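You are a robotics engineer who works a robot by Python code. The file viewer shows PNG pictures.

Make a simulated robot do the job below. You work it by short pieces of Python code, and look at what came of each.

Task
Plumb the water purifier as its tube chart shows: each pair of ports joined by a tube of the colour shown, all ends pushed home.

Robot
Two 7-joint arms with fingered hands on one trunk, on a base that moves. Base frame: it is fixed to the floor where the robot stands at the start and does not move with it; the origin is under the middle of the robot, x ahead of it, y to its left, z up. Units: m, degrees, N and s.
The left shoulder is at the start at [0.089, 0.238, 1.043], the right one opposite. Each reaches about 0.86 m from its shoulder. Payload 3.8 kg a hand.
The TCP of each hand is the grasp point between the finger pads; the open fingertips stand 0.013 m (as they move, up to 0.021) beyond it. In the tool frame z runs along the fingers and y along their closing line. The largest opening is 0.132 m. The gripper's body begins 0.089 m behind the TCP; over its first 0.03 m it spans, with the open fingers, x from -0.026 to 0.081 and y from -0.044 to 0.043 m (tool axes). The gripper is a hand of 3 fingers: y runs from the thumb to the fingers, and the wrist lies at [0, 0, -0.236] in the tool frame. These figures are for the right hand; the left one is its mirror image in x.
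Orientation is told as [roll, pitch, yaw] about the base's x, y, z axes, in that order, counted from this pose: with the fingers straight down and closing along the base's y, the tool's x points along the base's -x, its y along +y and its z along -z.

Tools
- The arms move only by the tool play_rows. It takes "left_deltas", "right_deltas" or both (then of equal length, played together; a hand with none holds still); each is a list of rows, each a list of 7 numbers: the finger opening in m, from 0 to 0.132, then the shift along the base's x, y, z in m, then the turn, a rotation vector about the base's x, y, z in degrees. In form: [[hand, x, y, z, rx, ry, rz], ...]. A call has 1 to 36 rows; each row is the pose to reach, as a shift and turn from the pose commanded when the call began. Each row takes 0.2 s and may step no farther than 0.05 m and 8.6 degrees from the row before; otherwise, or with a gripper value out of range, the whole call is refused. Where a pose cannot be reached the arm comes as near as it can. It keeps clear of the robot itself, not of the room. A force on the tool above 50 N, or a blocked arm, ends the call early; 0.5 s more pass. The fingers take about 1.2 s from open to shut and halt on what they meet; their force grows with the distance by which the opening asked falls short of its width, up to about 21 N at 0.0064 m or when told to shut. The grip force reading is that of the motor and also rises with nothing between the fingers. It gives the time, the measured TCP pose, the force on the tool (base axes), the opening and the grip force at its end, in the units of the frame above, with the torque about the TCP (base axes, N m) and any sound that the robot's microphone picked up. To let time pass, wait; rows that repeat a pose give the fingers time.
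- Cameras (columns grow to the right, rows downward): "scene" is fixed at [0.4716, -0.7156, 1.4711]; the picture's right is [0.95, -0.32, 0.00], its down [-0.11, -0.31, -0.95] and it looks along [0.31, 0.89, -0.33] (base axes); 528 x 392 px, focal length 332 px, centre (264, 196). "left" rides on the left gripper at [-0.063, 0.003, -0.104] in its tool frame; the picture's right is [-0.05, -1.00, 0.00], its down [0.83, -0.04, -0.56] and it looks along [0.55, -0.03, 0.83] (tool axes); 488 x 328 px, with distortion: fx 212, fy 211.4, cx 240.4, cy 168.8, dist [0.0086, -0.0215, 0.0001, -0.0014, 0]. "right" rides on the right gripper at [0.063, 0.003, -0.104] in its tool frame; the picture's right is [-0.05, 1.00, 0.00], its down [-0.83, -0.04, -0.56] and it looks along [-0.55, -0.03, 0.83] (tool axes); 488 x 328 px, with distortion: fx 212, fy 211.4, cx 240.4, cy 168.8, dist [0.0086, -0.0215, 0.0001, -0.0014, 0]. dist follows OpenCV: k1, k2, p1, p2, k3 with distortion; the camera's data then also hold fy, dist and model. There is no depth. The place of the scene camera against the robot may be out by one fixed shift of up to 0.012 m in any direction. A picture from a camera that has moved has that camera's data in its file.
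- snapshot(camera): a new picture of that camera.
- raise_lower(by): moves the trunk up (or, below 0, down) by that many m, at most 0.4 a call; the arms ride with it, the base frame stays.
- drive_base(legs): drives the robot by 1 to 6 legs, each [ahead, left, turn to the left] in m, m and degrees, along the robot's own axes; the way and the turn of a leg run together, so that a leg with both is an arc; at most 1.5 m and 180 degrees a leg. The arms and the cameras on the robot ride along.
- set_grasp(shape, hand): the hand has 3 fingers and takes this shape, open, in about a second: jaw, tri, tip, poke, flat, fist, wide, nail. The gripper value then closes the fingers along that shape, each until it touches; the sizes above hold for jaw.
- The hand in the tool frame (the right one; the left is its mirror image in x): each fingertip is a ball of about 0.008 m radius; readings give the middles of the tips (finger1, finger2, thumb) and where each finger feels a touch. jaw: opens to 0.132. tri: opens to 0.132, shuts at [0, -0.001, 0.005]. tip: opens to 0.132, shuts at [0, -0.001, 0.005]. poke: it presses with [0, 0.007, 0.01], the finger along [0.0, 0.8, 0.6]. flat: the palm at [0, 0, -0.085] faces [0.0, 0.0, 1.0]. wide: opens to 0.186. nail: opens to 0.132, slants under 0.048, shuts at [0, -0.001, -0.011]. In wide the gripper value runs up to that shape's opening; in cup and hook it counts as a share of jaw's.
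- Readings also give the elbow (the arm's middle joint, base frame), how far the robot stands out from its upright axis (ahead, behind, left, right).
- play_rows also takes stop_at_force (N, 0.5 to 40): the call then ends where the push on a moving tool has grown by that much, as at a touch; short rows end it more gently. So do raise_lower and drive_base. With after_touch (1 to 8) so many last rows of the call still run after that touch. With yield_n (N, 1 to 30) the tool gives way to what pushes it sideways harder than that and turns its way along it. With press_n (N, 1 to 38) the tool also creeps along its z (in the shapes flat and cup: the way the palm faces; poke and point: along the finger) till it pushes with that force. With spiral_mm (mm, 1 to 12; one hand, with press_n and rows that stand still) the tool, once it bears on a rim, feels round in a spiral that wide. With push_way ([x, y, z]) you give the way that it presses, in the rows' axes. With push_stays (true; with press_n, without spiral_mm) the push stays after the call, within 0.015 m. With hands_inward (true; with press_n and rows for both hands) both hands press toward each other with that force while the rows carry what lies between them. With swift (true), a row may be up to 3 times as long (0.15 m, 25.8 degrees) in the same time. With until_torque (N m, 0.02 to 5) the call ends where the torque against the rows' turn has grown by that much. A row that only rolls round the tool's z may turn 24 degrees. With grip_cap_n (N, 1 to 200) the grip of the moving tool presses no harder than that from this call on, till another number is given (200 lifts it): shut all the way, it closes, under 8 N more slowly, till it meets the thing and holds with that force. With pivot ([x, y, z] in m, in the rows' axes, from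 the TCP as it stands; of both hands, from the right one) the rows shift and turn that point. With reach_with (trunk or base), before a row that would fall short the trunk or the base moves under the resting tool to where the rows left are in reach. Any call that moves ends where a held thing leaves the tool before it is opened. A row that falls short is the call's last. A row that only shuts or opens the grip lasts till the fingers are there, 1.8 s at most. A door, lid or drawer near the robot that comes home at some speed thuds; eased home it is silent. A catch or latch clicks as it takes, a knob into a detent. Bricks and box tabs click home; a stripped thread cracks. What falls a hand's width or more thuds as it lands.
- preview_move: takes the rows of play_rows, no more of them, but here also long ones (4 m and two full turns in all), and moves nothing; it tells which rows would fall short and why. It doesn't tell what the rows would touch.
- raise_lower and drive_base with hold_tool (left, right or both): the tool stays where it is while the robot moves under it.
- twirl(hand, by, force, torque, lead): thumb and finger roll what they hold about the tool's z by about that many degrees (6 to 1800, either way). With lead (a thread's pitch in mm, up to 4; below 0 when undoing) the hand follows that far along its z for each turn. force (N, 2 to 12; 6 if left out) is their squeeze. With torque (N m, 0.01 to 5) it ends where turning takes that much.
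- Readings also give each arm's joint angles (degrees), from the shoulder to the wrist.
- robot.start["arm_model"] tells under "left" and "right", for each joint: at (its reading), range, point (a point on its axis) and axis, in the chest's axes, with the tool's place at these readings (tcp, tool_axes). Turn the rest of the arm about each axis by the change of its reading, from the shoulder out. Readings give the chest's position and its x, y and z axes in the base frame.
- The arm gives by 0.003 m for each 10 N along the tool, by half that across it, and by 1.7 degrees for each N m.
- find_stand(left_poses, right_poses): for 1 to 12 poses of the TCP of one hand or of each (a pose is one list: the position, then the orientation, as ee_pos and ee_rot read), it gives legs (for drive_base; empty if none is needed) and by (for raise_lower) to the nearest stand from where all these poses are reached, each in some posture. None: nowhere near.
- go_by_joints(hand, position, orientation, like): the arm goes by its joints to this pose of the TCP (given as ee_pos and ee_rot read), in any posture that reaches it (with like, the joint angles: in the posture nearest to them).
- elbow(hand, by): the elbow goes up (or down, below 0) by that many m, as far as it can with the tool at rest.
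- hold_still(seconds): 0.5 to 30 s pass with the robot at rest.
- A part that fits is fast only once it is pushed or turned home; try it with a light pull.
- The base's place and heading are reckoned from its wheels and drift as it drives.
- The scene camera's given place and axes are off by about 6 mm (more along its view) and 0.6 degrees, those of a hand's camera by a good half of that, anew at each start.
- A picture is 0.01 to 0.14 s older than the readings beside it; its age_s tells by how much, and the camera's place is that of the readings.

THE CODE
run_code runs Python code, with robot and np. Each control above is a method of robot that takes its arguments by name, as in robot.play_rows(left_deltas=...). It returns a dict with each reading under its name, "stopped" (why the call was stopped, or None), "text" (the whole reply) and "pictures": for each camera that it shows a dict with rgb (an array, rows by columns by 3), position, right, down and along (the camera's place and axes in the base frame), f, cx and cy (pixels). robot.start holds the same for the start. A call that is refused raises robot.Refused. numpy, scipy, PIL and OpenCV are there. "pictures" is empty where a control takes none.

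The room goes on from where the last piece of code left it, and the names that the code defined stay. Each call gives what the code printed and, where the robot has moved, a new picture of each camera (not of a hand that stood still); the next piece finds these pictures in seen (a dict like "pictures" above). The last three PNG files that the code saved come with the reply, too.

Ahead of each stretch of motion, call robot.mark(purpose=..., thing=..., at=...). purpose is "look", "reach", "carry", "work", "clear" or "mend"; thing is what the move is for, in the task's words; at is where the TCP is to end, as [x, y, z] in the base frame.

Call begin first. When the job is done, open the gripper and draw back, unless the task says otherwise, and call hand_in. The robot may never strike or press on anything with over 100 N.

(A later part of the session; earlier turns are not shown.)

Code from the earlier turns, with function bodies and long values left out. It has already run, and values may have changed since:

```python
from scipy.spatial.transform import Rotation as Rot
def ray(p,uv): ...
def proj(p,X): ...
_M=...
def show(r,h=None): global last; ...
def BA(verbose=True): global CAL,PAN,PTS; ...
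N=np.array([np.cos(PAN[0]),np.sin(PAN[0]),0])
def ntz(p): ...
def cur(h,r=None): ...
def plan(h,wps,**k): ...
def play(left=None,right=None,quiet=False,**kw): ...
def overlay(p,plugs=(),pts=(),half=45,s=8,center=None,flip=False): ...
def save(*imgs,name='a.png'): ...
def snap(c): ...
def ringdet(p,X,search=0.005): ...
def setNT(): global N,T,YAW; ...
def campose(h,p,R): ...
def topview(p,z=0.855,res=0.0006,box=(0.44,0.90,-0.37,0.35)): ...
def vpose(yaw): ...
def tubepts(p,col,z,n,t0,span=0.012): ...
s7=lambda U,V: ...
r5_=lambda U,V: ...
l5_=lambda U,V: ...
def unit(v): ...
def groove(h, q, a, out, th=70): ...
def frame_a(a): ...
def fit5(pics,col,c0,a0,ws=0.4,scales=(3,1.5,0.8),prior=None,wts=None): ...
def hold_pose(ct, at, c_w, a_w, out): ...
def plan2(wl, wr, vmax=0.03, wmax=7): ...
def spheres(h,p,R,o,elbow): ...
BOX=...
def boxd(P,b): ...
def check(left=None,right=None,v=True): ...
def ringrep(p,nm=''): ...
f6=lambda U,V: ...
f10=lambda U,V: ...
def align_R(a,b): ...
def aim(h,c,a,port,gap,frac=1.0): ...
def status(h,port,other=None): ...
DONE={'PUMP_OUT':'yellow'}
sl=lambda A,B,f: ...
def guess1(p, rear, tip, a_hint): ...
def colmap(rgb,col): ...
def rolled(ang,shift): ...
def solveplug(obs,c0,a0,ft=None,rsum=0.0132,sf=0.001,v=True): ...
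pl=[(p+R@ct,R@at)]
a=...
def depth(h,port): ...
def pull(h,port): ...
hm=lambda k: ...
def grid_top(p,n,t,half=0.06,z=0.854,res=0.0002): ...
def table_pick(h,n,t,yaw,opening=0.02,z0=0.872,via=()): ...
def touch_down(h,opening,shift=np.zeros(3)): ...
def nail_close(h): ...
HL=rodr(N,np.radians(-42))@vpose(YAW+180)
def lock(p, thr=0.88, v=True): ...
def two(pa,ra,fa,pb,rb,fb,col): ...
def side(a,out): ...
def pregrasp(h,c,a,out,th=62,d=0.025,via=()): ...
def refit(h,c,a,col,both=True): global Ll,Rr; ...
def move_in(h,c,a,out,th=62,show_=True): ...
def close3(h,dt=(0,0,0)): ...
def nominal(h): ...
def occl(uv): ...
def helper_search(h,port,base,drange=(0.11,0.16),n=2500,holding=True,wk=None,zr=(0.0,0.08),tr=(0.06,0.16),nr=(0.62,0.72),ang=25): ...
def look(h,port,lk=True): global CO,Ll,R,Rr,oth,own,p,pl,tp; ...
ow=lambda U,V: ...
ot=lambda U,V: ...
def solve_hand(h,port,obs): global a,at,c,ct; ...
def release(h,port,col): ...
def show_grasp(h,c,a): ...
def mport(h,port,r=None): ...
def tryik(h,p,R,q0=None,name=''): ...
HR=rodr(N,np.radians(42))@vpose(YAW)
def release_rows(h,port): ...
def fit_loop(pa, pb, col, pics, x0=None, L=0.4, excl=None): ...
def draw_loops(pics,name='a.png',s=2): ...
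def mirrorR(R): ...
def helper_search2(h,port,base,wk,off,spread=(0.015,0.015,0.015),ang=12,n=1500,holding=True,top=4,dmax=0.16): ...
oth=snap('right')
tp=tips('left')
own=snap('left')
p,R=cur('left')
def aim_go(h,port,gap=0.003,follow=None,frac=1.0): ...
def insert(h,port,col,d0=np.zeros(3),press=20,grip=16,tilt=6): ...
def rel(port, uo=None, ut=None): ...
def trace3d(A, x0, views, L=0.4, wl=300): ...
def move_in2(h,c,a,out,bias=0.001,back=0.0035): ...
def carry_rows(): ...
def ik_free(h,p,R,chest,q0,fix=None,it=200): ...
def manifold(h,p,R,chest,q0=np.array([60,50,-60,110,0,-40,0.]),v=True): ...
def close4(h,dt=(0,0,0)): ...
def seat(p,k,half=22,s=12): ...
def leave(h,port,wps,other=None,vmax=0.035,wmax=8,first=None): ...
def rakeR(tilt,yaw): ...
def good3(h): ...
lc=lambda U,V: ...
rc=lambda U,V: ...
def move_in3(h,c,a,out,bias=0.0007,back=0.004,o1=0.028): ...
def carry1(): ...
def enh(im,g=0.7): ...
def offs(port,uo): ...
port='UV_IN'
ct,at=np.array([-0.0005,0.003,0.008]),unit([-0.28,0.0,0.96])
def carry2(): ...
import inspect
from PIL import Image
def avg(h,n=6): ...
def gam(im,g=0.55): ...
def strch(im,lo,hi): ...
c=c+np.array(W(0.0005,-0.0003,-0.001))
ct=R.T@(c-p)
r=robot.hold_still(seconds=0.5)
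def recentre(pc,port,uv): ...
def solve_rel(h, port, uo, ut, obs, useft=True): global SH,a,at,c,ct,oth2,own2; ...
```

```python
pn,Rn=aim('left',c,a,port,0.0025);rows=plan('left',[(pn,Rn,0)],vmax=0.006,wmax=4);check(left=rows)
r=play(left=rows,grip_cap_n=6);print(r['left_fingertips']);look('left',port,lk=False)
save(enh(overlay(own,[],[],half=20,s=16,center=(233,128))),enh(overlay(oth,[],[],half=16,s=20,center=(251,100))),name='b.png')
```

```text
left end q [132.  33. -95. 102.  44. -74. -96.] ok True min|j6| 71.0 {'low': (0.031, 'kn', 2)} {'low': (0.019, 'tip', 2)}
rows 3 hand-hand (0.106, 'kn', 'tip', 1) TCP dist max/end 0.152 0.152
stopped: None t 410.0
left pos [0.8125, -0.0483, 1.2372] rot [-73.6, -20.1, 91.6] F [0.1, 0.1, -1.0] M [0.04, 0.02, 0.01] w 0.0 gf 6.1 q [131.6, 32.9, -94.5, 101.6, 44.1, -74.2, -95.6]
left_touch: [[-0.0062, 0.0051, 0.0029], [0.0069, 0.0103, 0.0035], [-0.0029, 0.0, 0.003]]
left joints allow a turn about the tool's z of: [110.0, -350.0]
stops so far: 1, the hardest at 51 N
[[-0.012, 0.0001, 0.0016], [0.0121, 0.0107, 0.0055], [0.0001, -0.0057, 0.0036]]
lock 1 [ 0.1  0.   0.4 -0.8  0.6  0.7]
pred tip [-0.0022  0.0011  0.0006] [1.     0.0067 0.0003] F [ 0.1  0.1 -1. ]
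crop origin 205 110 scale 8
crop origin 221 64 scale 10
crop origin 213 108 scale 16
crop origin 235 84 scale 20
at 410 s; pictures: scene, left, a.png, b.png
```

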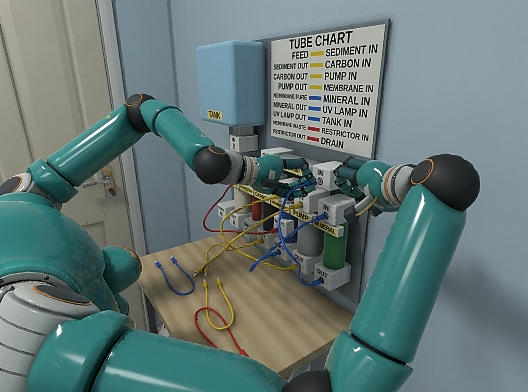

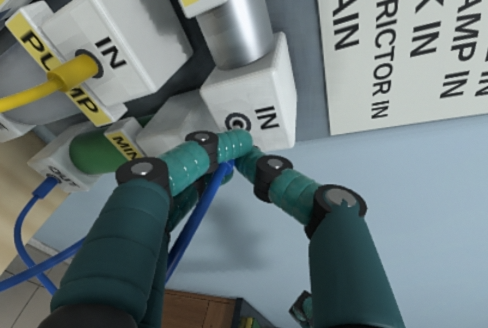

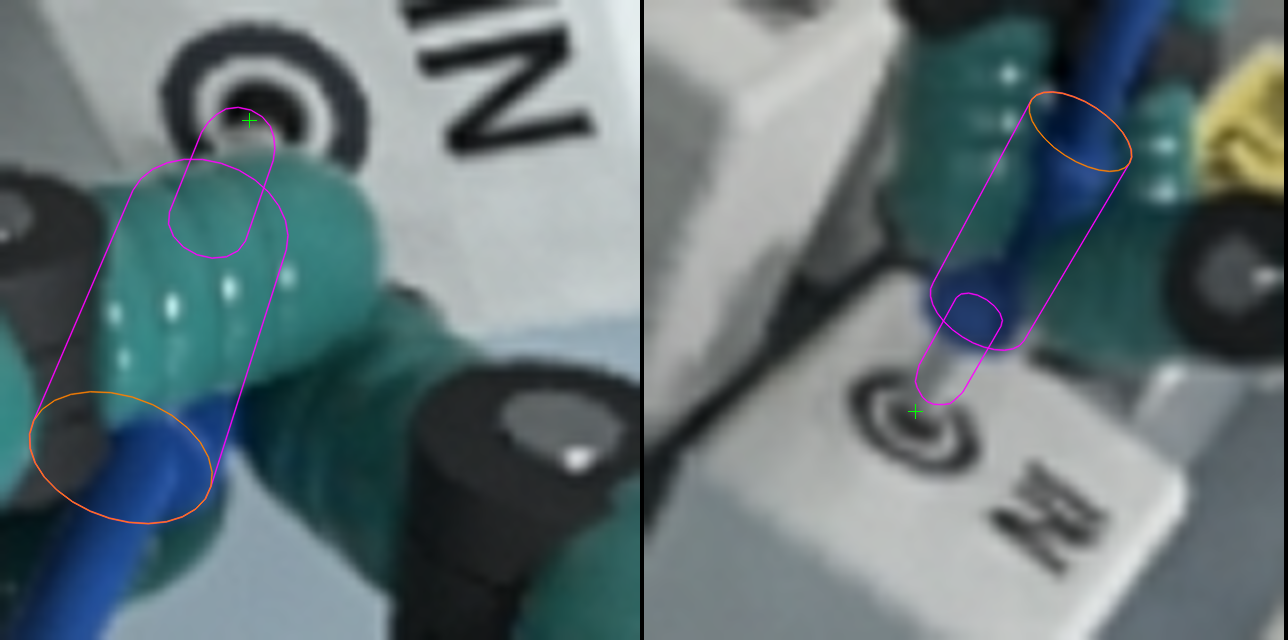

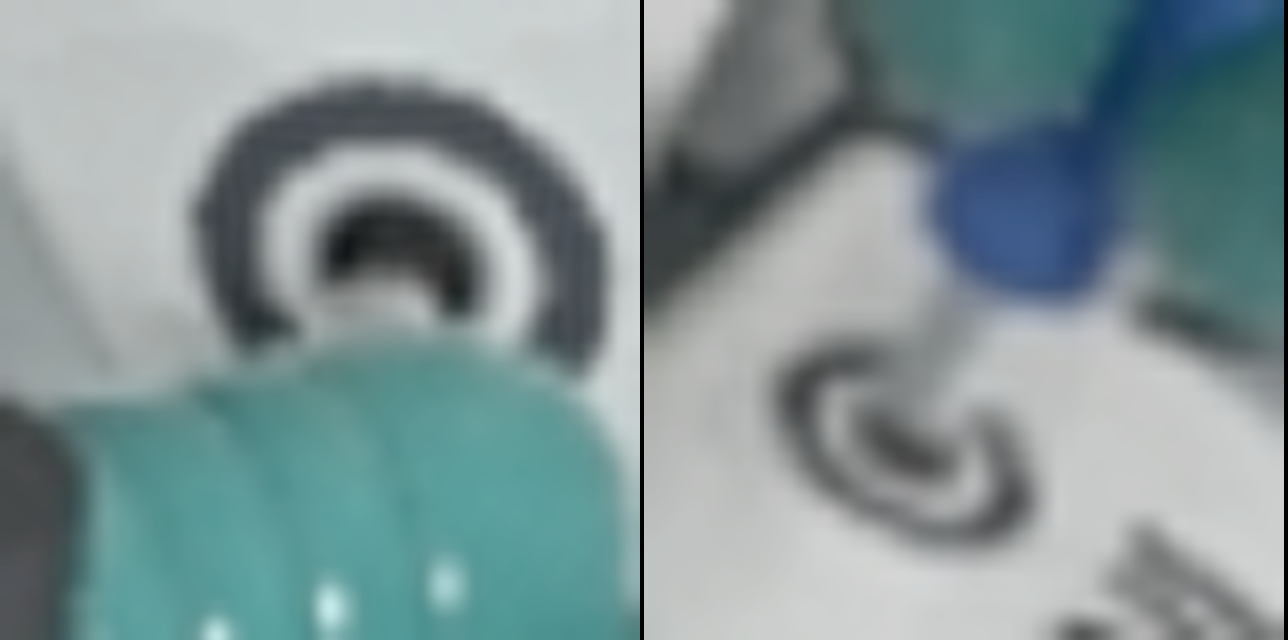

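```python
solve_rel('left',port,ow(264,117),ot(913,420),[('o','rear',ow(135,470),1.0),('o','ball',ow(246,157),0.5),('t','front',ot(972,315),0.5),('t','ball',ot(933,380),0.5),('t','rear',ot(1075,160),1.2)])
e=c+a*0.027-PTS[port];d0=-(e-N*(e@N));print(ntz(d0))
if np.linalg.norm(d0)<0.002: ok=insert('left',port,'blue',d0=d0,press=18,grip=10,tilt=2);print(ok)
look('left',port,lk=False)
```

```text
res [ 0.4 -0.3 -0.2 -0.1  0.1  0.1 -0.   0.4  0.3 -1.9  0.7 -0.6 -0.7]
shift [-0.0005  0.0001 -0.0012] in hand [-0.0002  0.0061  0.0068] [-0.2241 -0.1737  0.959 ] dir [ 0.9998  0.0001 -0.0208] tip [-0.0029  0.0003 -0.0003]
crop origin 205 110 scale 8
crop origin 221 64 scale 10
[-0.     -0.0003  0.0003]
stopped: stopped in row 5 (left hand): the force on the tool changed by as much as was asked; the commanded pose now lies on the row's line, as far along as the tool got t 411.8
left pos [0.821, -0.045, 1.2389] rot [-73.6, -20.1, 91.6] F [2.8, 0.2, -1.2] M [0.02, -0.03, 0.0] w 0.0 gf 7.0 q [131.1, 32.7, -94.6, 99.8, 43.7, -73.0, -96.6]
left_touch: [[-0.0065, 0.0043, 0.0032], [0.0068, 0.0111, 0.0026], [-0.0022, -0.0006, 0.0035]]
left joints allow a turn about the tool's z of: [110.0, -350.0]
stops so far: 1, the hardest at 51 N
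stopped in row 5 (left hand): the force on the tool changed by as much as was asked; the commanded pose now lies on the row's line, as far along as the tool got
depth [0.0067 0.001  0.0026] [[-0.012, 0.0001, 0.0016], [0.0121, 0.0107, 0.0055], [0.0001, -0.0057, 0.0036]]
F [ 2.7 -0.6 -1.2] Mport [ 0.018 -0.041  0.019]
stopped: None t 414.1
left pos [0.8338, -0.0455, 1.2396] rot [-75.3, -20.7, 92.5] F [-15.1, -2.7, -0.9] M [-0.03, 0.02, 0.16] w 0.0 gf 10.4 q [130.1, 31.2, -95.4, 96.6, 41.6, -72.1, -97.0]
left_mean force: [-13.05, -2.82, -0.56]
left_touch: [[-0.0085, 0.0032, 0.002], [0.0069, 0.0119, -0.0029], -]
right_mean force: [-0.29, 0.02, 0.26]
left joints allow a turn about the tool's z of: [110.0, -340.0]
stops so far: 1, the hardest at 51 N
depth [ 0.0191 -0.0028  0.0042] [[-0.0122, -0.0012, 0.0019], [0.0128, 0.0065, 0.0053], [-0.0003, -0.0048, 0.0014]]
F [-15.3   1.5  -0.9] Mport [-0.036 -0.158  0.064]
NO SNAP
False
pred tip [ 0.0191 -0.0028  0.0042] [0.9999 0.0054 0.0087] F [-15.3   1.5  -0.9]
crop origin 205 110 scale 8
crop origin 213 82 scale 10
at 414 s; pictures: scene, left, a.png
```

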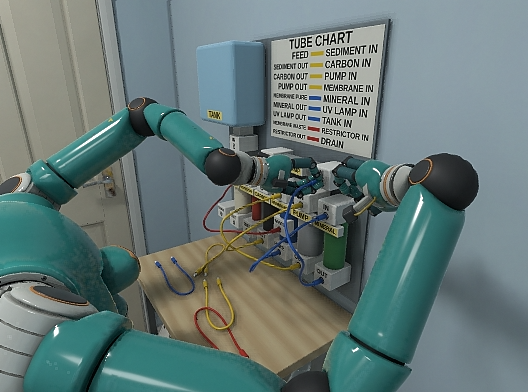

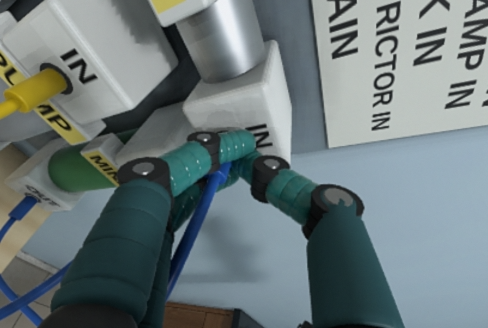

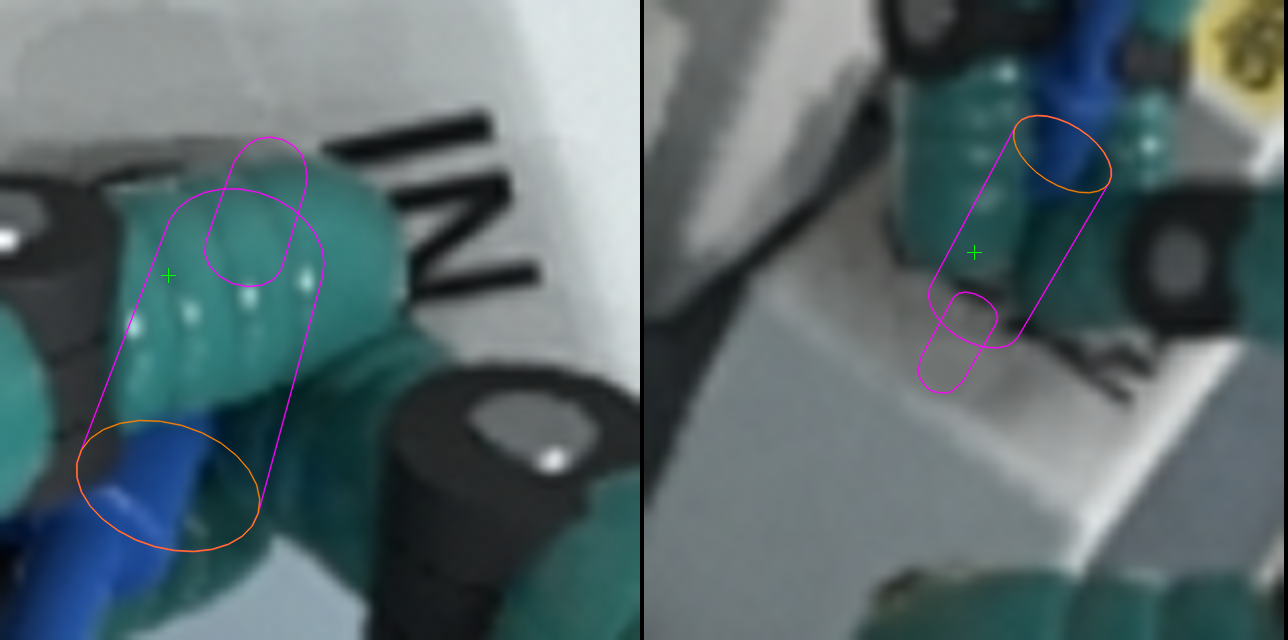

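```python
print('axis in tool',R.T@N,'port in tool',R.T@(PTS[port]-p))
for d_ in (0.014,0.011,0.008,0.005):
    rr=PTS[port]+N*(d_-0.04);print(d_,((proj(own,rr)[0]-[205,110])*8).round(),((proj(oth,rr)[0]-(CO-32))*10+[644,0]).round(),R.T@(rr+N*0.013-p))
pp=[(PTS[port]+N*(0.009-0.027),N)]
save(enh(overlay(own,pp,[PTS[port]],half=40,s=8,center=(230,165))),enh(overlay(oth,pp,[PTS[port]],half=32,s=10,center=CO-[0,10])))
```

```text
axis in tool [-0.2161 -0.1679  0.9618] port in tool [-0.0031  0.0096  0.015 ]
0.014 [ 81. 518.] [1065.   91.] [-0.0003  0.0118  0.0025]
0.011 [ 69. 551.] [1077.   71.] [ 0.0003  0.0123 -0.0004]
0.008 [ 56. 585.] [1088.   50.] [ 0.001   0.0128 -0.0033]
0.005 [ 43. 620.] [1100.   29.] [ 0.0016  0.0133 -0.0062]
crop origin 190 125 scale 8
crop origin 213 72 scale 10
at 414 s; pictures: a.png
```

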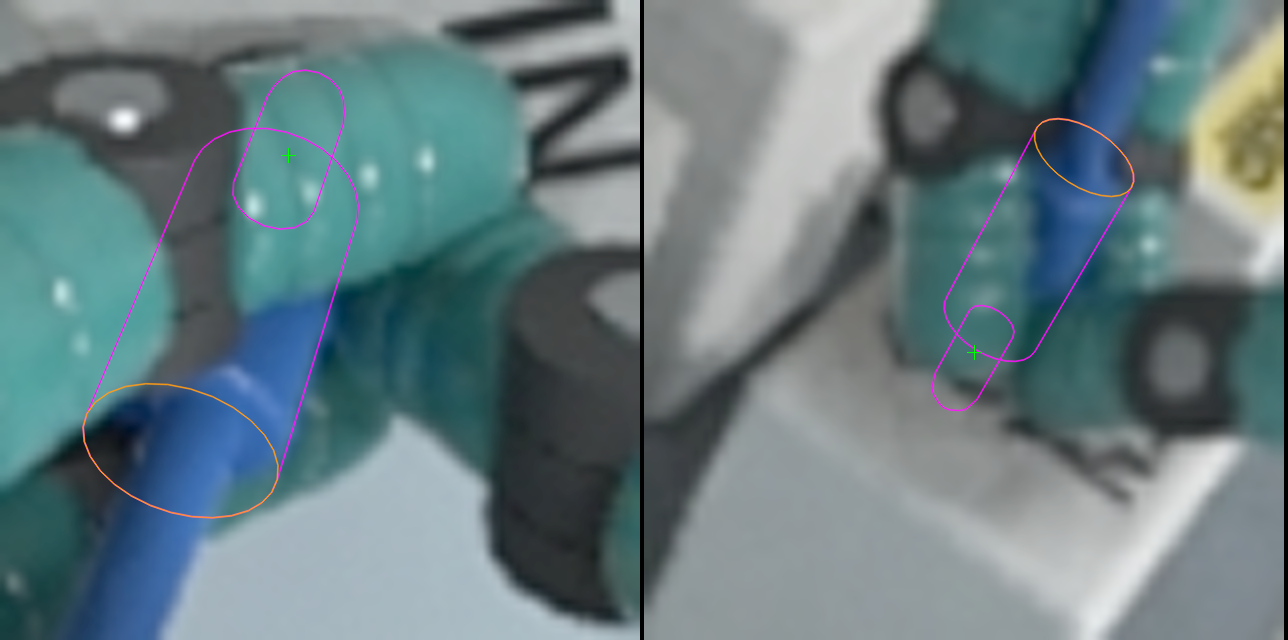

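```python
ct=np.array([-0.0005,0.003,0.0085]);at=unit([-0.22,0,0.975])
pn,Rn=hold_pose(ct,at,PTS[port]+N*(0.012-0.027)-SH,N,('left',-R[:,0]))
print(R.T@(pn-p),np.degrees(Rot.from_matrix(Rn@R.T).magnitude()))
robot.mark(purpose='mend',thing='blue tube end at UV LAMP IN',at=pn.tolist())
rv=Rot.from_matrix(Rn@R.T).as_rotvec(degrees=True);d=pn-p;b=N*(d@N)
rows=[[0.006,*(b*0.4),0,0,0],[0.013,*(b*0.7),0,0,0],[0.02,*(b*0.8+(d-b*0.8)*0.3),*(rv*0.3)],[0.02,*(b*0.8+(d-b*0.8)*0.7),*(rv*0.7)],[0.018,*d,*rv],[0.018,*d,*rv]]
check(left=rows);r=play(left=rows,grip_cap_n=10);print(r['left_fingertips'])
look('left',port,lk=False)
```

```text
[ 0.0002  0.0094 -0.0081] 9.905871553841365
left end q [128.  33. -99. 104.  26. -75. -87.] ok True min|j6| 73.0 {'low': (0.014, 'kn', 0)} {'low': (0.002, 'tip', 0)}
rows 6 hand-hand (0.101, 'kn', 'tip', 1) TCP dist max/end 0.158 0.158
stopped: None t 416.2
left pos [0.8306, -0.0366, 1.232] rot [-84.7, -20.4, 92.5] F [-2.5, -0.1, 0.3] M [-0.01, 0.02, 0.06] w 0.0215 gf 10.1 q [127.2, 33.2, -98.5, 103.7, 26.0, -74.3, -87.8]
left_touch: [[-0.0161, 0.0125, 0.0118], -, [0.0018, -0.0062, 0.0023]]
left joints allow a turn about the tool's z of: [130.0, -300.0]
stops so far: 1, the hardest at 51 N
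[[-0.0119, 0.0152, 0.0032], [0.0118, 0.0148, 0.0032], [0.0004, -0.0136, 0.0015]]
lock 1 [ 0.1  0.   0.4 -0.6  0.4  0.4]
pred tip [ 0.0212  0.0049 -0.0001] [ 0.9999  0.0069 -0.0077] F [-2.4  0.6  0.3]
crop origin 205 110 scale 8
crop origin 213 76 scale 10
at 417 s; pictures: scene, left, a.png
```

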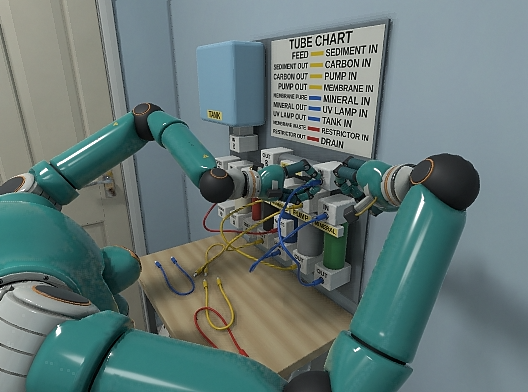

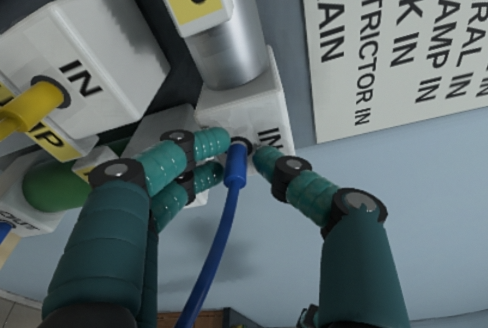

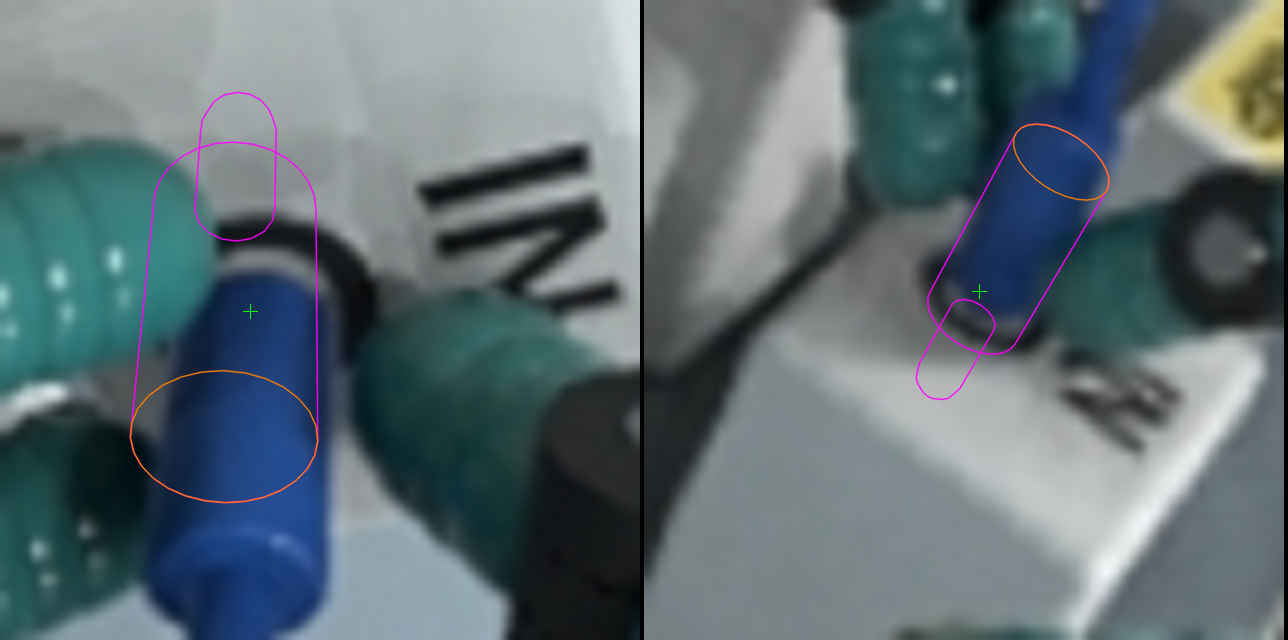

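```python
pn,Rn=hold_pose(ct,at,PTS[port]+N*(0.012-0.027)-SH*0.5,N,('left',-R[:,0]));d=pn-p-N*0.001;print(R.T@d)
rows=[[0.018,*(d*0.5),0,0,0],[0.018,*d,0,0,0],[0.018,*d,0,0,0]]
r=play(left=rows);print(r['left_fingertips'])
look('left',port,lk=False)
```

```text
[ 0.0063 -0.0019 -0.0089]
stopped: None t 419.7
left pos [0.8242, -0.0447, 1.2311] rot [-84.9, -20.4, 92.7] F [-0.7, -0.3, 0.3] M [0.0, 0.0, -0.01] w 0.0175 gf 0.1 q [127.6, 32.7, -98.1, 104.6, 26.6, -75.9, -87.5]
left joints allow a turn about the tool's z of: [130.0, -300.0]
stops so far: 1, the hardest at 51 N
[[-0.0124, 0.0183, 0.0059], [0.0118, 0.0169, 0.0049], [-0.0009, -0.0178, 0.0042]]
pred tip [ 0.0129 -0.0011 -0.0008] [ 0.9999  0.0092 -0.0046] F [-0.8 -0.1  0.3]
crop origin 205 110 scale 8
crop origin 214 74 scale 10
at 420 s; pictures: scene, left, a.png
```

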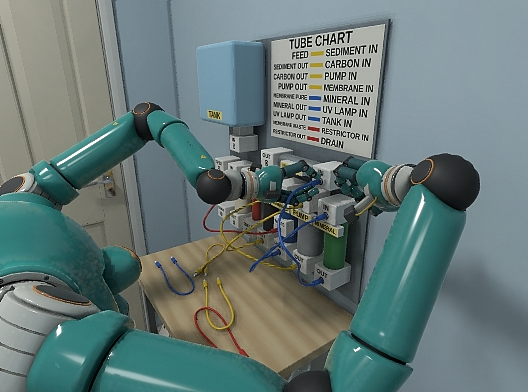

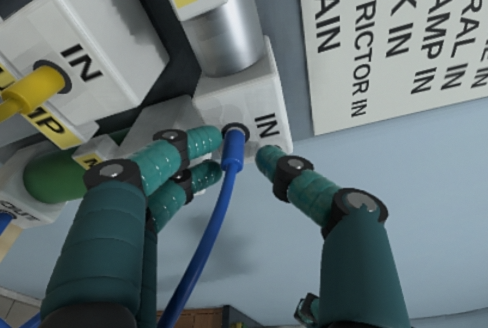

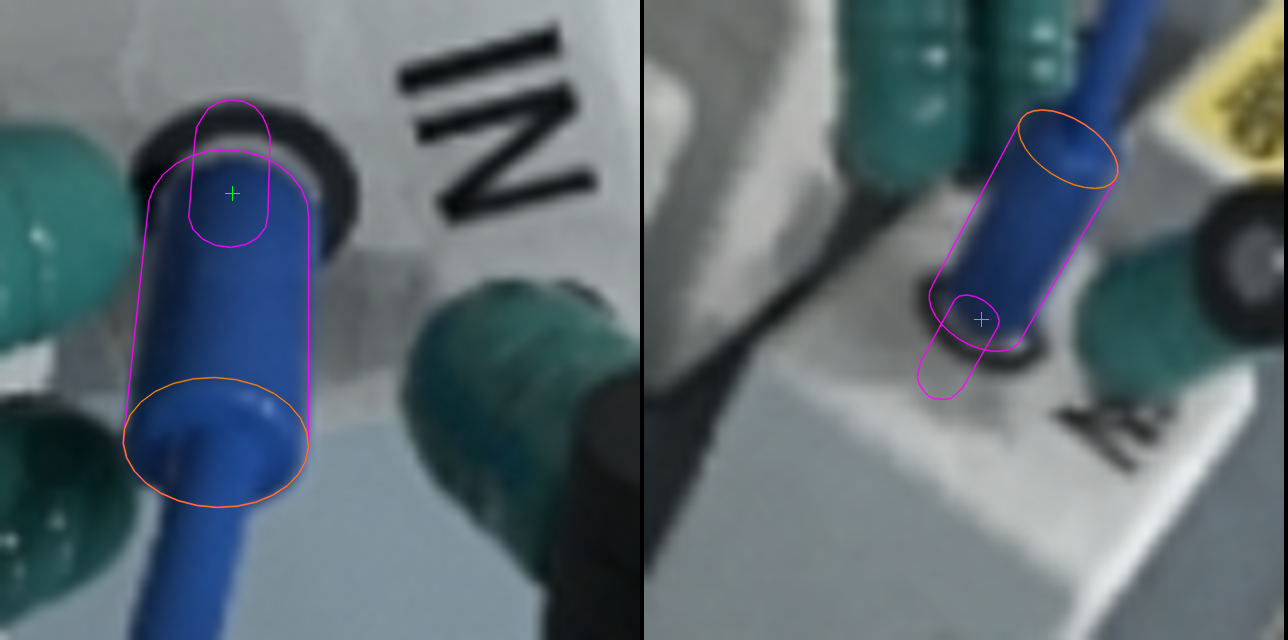

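```python
robot.mark(purpose='work',thing='blue tube into UV LAMP IN',at=(cur('left')[0]+N*0.002).tolist())
d=-N*0.0015-R[:,1]*0.001
r=play(left=[[o,*d,0,0,0] for o in (0.0145,0.011,0.0072,0.0036,0.0036)],grip_cap_n=10);print(r['left_fingertips'],depth('left',port))
if good3('left'):
    r=play(left=[[0,0,0,0,0,0,0]]*8,press_n=20,push_way=N.tolist(),grip_cap_n=16);print('depth',depth('left',port),last['left_fingertips']);mport('left',port)
    if 'snap' in r['text']: pull('left',port)
look('left',port,lk=False)
```

```text
stopped: None t 422.0
left pos [0.8222, -0.0447, 1.2341] rot [-84.8, -20.4, 92.6] F [0.5, 0.7, -0.2] M [0.0, 0.01, 0.04] w 0.0097 gf 7.5 q [127.8, 32.7, -98.0, 104.8, 26.8, -76.1, -87.5]
left_mean force: [-0.07, 0.45, -0.12]
left_touch: [[-0.0075, 0.0073, 0.0063], [0.0054, 0.0069, 0.0017], [-0.0009, -0.0021, 0.0016]]
right_mean force: [0.26, 0.21, -0.03]
left joints allow a turn about the tool's z of: [130.0, -300.0]
stops so far: 1, the hardest at 51 N
[[-0.0119, 0.0123, 0.0053], [0.0116, 0.0085, 0.0025], [-0.001, -0.0091, 0.002]] [ 0.0109 -0.0006  0.0021]
grasp ok True
stopped: None t 424.8
left pos [0.8303, -0.0436, 1.2344] rot [-84.7, -20.6, 92.3] F [-18.9, -0.8, 0.6] M [0.02, 0.13, 0.16] w 0.0086 gf 15.9 q [127.2, 32.4, -98.0, 102.4, 26.7, -74.0, -88.6]
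left_mean force: [-17.82, -0.8, 0.71]
left_touch: [[-0.0073, 0.0099, 0.0077], [0.0053, 0.0061, -0.0016], [-0.001, 0.0005, 0.0013]]
right_mean force: [0.04, -0.28, 0.17]
left joints allow a turn about the tool's z of: [130.0, -300.0]
heard: snap
stops so far: 1, the hardest at 51 N
depth [ 0.019  -0.0019  0.0024] [[-0.0119, 0.0132, 0.0049], [0.012, 0.0037, 0.0023], [0.0, -0.0074, 0.0009]]
F [-18.4   4.4   0.6] Mport [0.028 0.023 0.038]
stopped: None t 426.4
left pos [0.8283, -0.044, 1.2343] rot [-84.9, -20.4, 92.8] F [5.4, 1.1, 1.5] M [-0.01, -0.06, 0.06] w 0.0075 gf 11.8 q [127.4, 32.6, -97.8, 103.8, 26.5, -75.6, -88.0]
left_mean force: [0.63, 0.59, 1.83]
left_touch: [[-0.0072, 0.0091, 0.0059], [0.0057, 0.0063, -0.0009], [-0.0009, -0.0008, 0.0021]]
right_mean force: [-0.26, -0.02, 0.2]
left joints allow a turn about the tool's z of: [130.0, -300.0]
stops so far: 1, the hardest at 51 N
pulled: depth [ 0.017  -0.0015  0.0024] F [ 5.5 -0.4  1.5]
lock 1 [ 0.1  0.   0.3 -0.4  0.3  0.3]
pred tip [ 0.017  -0.0015  0.0024] [ 0.9999  0.0109 -0.0046] F [ 5.5 -0.4  1.5]
crop origin 205 110 scale 8
crop origin 214 76 scale 10
at 427 s; pictures: scene, left, a.png
```

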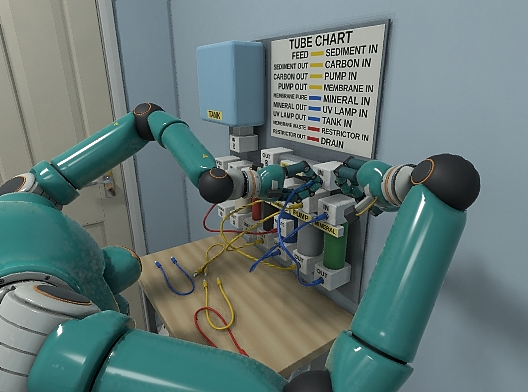

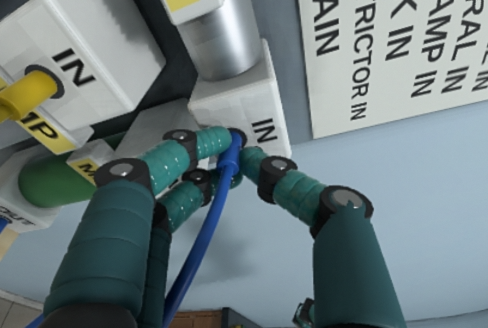

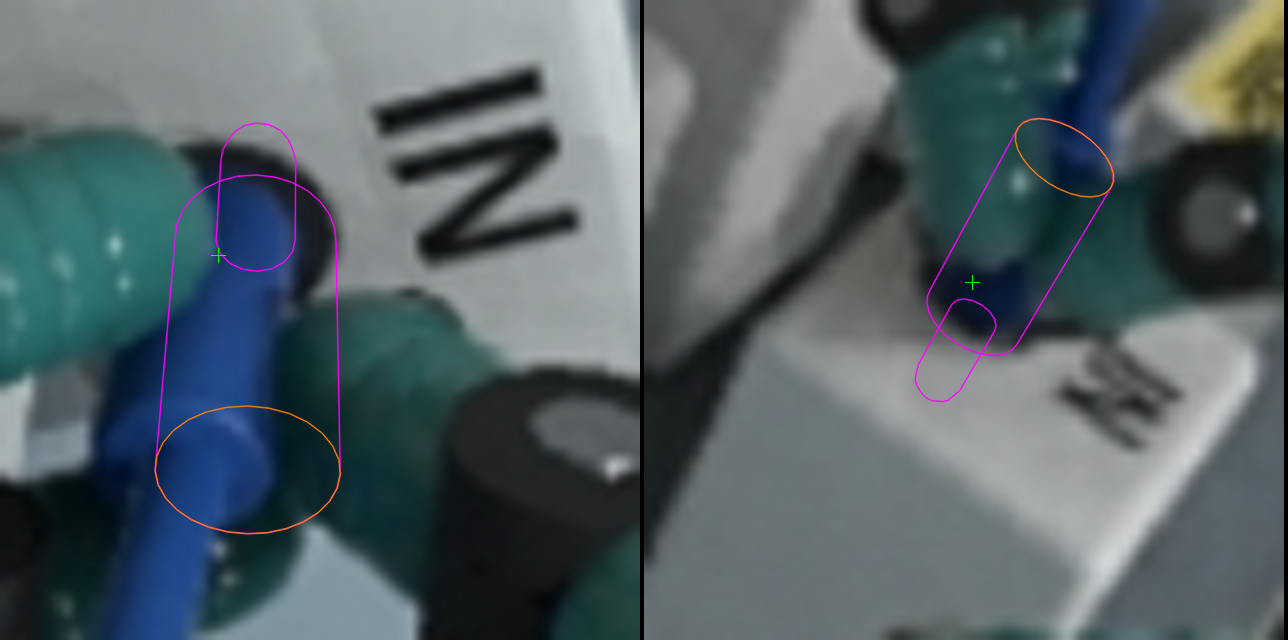

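```python
DONE['UV_IN']='blue'
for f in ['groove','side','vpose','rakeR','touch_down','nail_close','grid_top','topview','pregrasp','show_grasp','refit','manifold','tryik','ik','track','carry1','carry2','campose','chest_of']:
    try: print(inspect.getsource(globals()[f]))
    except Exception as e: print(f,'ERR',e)
print({k:ntz(v).round(4).tolist() for k,v in PTS.items()});print(BOX)
```

```text
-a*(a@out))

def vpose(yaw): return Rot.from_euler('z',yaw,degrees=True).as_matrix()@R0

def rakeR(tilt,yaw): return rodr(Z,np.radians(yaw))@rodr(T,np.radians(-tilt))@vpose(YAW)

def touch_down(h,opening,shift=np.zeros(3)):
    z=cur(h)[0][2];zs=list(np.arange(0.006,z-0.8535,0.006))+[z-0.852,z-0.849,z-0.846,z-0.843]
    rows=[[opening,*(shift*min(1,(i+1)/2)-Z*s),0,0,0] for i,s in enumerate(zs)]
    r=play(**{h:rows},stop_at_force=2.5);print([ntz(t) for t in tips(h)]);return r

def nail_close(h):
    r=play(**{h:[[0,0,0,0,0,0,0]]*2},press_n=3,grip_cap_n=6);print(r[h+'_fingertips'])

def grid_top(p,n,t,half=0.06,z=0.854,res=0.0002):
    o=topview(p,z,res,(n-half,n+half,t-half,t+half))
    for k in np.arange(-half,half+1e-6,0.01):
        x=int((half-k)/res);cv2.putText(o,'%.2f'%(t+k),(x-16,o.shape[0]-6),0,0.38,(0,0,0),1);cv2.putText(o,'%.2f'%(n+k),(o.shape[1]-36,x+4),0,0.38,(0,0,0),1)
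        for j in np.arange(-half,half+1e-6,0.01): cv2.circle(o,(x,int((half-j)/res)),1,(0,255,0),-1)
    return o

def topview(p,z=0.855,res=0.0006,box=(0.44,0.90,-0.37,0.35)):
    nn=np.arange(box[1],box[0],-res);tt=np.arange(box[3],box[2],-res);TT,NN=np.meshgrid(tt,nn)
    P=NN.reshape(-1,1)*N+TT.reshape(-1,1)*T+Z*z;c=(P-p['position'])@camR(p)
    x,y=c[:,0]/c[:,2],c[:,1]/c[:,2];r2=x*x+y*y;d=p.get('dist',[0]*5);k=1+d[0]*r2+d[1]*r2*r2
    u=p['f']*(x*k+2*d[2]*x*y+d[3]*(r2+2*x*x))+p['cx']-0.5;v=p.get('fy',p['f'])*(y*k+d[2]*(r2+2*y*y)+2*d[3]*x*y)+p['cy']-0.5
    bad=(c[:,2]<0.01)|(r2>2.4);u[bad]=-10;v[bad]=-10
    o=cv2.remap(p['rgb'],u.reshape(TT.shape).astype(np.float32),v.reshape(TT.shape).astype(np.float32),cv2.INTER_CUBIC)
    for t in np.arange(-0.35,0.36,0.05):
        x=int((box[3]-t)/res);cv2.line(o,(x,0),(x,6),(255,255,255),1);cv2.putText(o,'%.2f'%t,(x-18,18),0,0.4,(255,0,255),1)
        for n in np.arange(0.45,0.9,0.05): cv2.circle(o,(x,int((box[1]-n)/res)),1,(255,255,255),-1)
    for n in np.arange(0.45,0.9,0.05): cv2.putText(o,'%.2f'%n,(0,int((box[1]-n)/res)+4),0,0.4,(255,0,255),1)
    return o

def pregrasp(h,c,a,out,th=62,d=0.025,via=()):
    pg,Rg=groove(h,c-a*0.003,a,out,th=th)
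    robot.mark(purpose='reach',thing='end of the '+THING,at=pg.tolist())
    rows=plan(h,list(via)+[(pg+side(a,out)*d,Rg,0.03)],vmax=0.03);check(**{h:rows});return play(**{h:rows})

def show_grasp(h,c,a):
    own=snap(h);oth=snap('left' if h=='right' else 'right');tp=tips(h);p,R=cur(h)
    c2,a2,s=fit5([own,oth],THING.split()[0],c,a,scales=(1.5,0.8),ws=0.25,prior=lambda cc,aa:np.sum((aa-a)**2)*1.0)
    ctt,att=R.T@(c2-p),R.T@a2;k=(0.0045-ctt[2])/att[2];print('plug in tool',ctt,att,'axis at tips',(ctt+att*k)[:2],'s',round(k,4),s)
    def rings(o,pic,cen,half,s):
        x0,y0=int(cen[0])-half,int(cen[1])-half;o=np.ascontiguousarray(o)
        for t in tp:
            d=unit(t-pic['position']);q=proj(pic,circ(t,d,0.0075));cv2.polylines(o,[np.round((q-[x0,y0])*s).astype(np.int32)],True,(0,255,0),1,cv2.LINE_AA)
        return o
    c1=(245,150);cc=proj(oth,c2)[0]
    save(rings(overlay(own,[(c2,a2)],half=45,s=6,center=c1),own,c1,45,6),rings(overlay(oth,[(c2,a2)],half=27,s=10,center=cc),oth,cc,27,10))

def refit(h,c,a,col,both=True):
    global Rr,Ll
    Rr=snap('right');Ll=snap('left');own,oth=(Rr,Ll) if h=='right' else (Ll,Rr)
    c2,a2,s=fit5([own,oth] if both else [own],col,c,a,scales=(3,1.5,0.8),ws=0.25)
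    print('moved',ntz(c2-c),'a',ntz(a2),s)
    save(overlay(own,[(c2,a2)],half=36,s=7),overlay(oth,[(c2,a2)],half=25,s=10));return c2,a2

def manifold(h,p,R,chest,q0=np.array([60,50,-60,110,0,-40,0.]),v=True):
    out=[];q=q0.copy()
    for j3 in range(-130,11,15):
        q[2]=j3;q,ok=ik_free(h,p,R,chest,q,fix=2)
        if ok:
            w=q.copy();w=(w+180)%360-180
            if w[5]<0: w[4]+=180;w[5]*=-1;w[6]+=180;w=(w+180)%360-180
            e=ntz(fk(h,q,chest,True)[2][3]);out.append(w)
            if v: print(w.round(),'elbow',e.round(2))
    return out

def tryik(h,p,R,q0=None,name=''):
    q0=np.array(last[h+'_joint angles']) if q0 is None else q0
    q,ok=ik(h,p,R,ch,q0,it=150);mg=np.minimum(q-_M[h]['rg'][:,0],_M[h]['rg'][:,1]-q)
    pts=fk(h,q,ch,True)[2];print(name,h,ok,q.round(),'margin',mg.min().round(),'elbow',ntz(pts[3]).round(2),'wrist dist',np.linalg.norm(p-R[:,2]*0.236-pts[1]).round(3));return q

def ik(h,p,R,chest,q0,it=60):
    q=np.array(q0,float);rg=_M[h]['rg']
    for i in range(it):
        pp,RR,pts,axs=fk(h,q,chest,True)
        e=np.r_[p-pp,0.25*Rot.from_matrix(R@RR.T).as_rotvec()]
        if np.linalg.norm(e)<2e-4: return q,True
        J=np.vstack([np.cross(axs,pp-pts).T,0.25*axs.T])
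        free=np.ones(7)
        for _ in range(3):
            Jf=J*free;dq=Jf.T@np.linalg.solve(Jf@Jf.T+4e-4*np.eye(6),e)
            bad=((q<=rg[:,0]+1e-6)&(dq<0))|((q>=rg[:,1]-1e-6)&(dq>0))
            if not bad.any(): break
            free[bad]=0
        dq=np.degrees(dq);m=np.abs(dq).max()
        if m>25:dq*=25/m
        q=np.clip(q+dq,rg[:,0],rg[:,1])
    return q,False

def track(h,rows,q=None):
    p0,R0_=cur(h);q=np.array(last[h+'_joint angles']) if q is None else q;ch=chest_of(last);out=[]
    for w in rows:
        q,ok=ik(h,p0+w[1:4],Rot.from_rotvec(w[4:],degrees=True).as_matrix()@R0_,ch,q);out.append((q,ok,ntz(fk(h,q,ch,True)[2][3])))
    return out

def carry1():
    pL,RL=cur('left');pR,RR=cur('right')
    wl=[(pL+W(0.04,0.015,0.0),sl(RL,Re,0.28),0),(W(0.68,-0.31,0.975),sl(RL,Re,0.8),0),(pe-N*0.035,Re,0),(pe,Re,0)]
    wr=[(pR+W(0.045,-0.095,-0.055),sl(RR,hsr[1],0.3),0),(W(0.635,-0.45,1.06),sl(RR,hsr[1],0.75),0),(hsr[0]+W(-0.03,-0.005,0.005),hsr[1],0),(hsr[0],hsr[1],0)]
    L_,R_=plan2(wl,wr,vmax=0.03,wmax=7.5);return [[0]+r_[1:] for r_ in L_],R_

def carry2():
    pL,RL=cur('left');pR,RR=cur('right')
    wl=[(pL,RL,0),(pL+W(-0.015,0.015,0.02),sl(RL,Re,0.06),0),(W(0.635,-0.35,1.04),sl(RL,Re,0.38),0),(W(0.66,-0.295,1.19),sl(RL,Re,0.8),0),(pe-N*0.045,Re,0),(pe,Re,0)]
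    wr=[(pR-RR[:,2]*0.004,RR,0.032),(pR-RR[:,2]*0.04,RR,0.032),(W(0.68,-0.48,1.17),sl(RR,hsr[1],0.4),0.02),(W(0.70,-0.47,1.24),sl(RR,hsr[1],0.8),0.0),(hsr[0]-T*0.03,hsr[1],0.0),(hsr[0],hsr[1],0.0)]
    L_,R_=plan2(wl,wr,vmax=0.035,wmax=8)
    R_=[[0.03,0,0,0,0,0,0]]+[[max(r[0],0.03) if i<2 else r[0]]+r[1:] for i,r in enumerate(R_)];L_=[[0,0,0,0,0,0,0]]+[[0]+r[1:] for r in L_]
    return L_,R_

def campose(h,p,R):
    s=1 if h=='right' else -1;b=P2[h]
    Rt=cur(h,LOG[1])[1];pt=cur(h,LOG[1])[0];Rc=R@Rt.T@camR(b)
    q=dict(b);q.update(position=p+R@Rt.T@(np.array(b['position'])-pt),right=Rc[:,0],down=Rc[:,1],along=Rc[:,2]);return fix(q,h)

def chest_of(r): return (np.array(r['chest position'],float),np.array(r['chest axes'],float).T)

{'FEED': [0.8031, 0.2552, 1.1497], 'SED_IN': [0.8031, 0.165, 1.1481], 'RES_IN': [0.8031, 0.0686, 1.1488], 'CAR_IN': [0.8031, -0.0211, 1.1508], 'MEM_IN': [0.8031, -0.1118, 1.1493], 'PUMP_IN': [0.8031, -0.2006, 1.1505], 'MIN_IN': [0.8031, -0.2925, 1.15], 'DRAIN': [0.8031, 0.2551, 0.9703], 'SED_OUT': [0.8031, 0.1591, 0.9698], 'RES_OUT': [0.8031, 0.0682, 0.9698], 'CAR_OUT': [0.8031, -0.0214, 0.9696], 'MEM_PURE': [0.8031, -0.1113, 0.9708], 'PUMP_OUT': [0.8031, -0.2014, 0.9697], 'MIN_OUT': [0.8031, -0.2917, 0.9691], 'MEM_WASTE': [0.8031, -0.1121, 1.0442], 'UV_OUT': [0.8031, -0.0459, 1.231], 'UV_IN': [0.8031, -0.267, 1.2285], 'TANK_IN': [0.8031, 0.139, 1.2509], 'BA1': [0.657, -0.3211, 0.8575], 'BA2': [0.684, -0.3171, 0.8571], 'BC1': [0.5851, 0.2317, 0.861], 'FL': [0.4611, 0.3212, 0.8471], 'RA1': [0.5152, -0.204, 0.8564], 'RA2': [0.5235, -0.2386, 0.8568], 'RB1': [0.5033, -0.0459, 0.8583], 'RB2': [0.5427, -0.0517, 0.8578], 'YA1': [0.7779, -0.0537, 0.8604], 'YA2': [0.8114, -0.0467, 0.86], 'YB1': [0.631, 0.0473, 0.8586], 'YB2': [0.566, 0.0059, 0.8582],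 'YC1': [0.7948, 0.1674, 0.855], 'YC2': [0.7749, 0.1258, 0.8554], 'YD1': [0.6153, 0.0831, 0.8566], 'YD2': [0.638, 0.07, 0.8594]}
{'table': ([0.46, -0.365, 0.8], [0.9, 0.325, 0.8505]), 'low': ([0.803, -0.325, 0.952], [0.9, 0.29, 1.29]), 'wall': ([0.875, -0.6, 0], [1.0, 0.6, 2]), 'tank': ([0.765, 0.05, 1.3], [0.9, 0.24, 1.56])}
at 427 s; pictures: none, as the robot has not moved
```

```python
S=snap('scene')
for uv in [(168,20),(180,150),(190,240)]:
    o_,d_=ray(S,uv);X=o_+d_*(0.89-o_@N)/(d_@N);print(uv,ntz(X))
Image.fromarray(S['rgb']).resize((1056,784),Image.BICUBIC).save('b.png');save(topview(S))
print(np.array([ntz(HR[:,i]) for i in range(3)]).round(2),np.array([ntz(HL[:,i]) for i in range(3)]).round(2))
for h in ('left','right'): print(h,ntz(cur(h)[0]),np.array([ntz(cur(h)[1][:,i]) for i in range(3)]).round(2),_M[h]['rg'].tolist())
```

```text
(168, 20) [0.89   0.8754 1.7209]
(180, 150) [0.89   0.8688 1.1063]
(190, 240) [0.89   0.8364 0.5905]
[[-1.    0.    0.  ]
 [ 0.    0.74  0.67]
 [-0.    0.67 -0.74]] [[ 1.   -0.    0.  ]
 [-0.   -0.74  0.67]
 [ 0.   -0.67 -0.74]]
left [ 0.7848 -0.2686  1.2343] [[-0.21 -0.91 -0.35]
 [-0.01  0.36 -0.93]
 [ 0.98 -0.19 -0.08]] [[-66.0, 170.0], [-23.0, 147.0], [-147.0, 147.0], [2.0, 144.0], [-164.0, 164.0], [-115.0, 115.0], [-172.0, 172.0]]
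right [ 0.7349 -0.4138  1.2657] [[-0.83  0.12 -0.54]
 [-0.44  0.45  0.78]
 [ 0.34  0.88 -0.32]] [[-66.0, 170.0], [-23.0, 147.0], [-147.0, 147.0], [2.0, 144.0], [-164.0, 164.0], [-115.0, 115.0], [-172.0, 172.0]]
at 429 s; pictures: b.png, a.png
```

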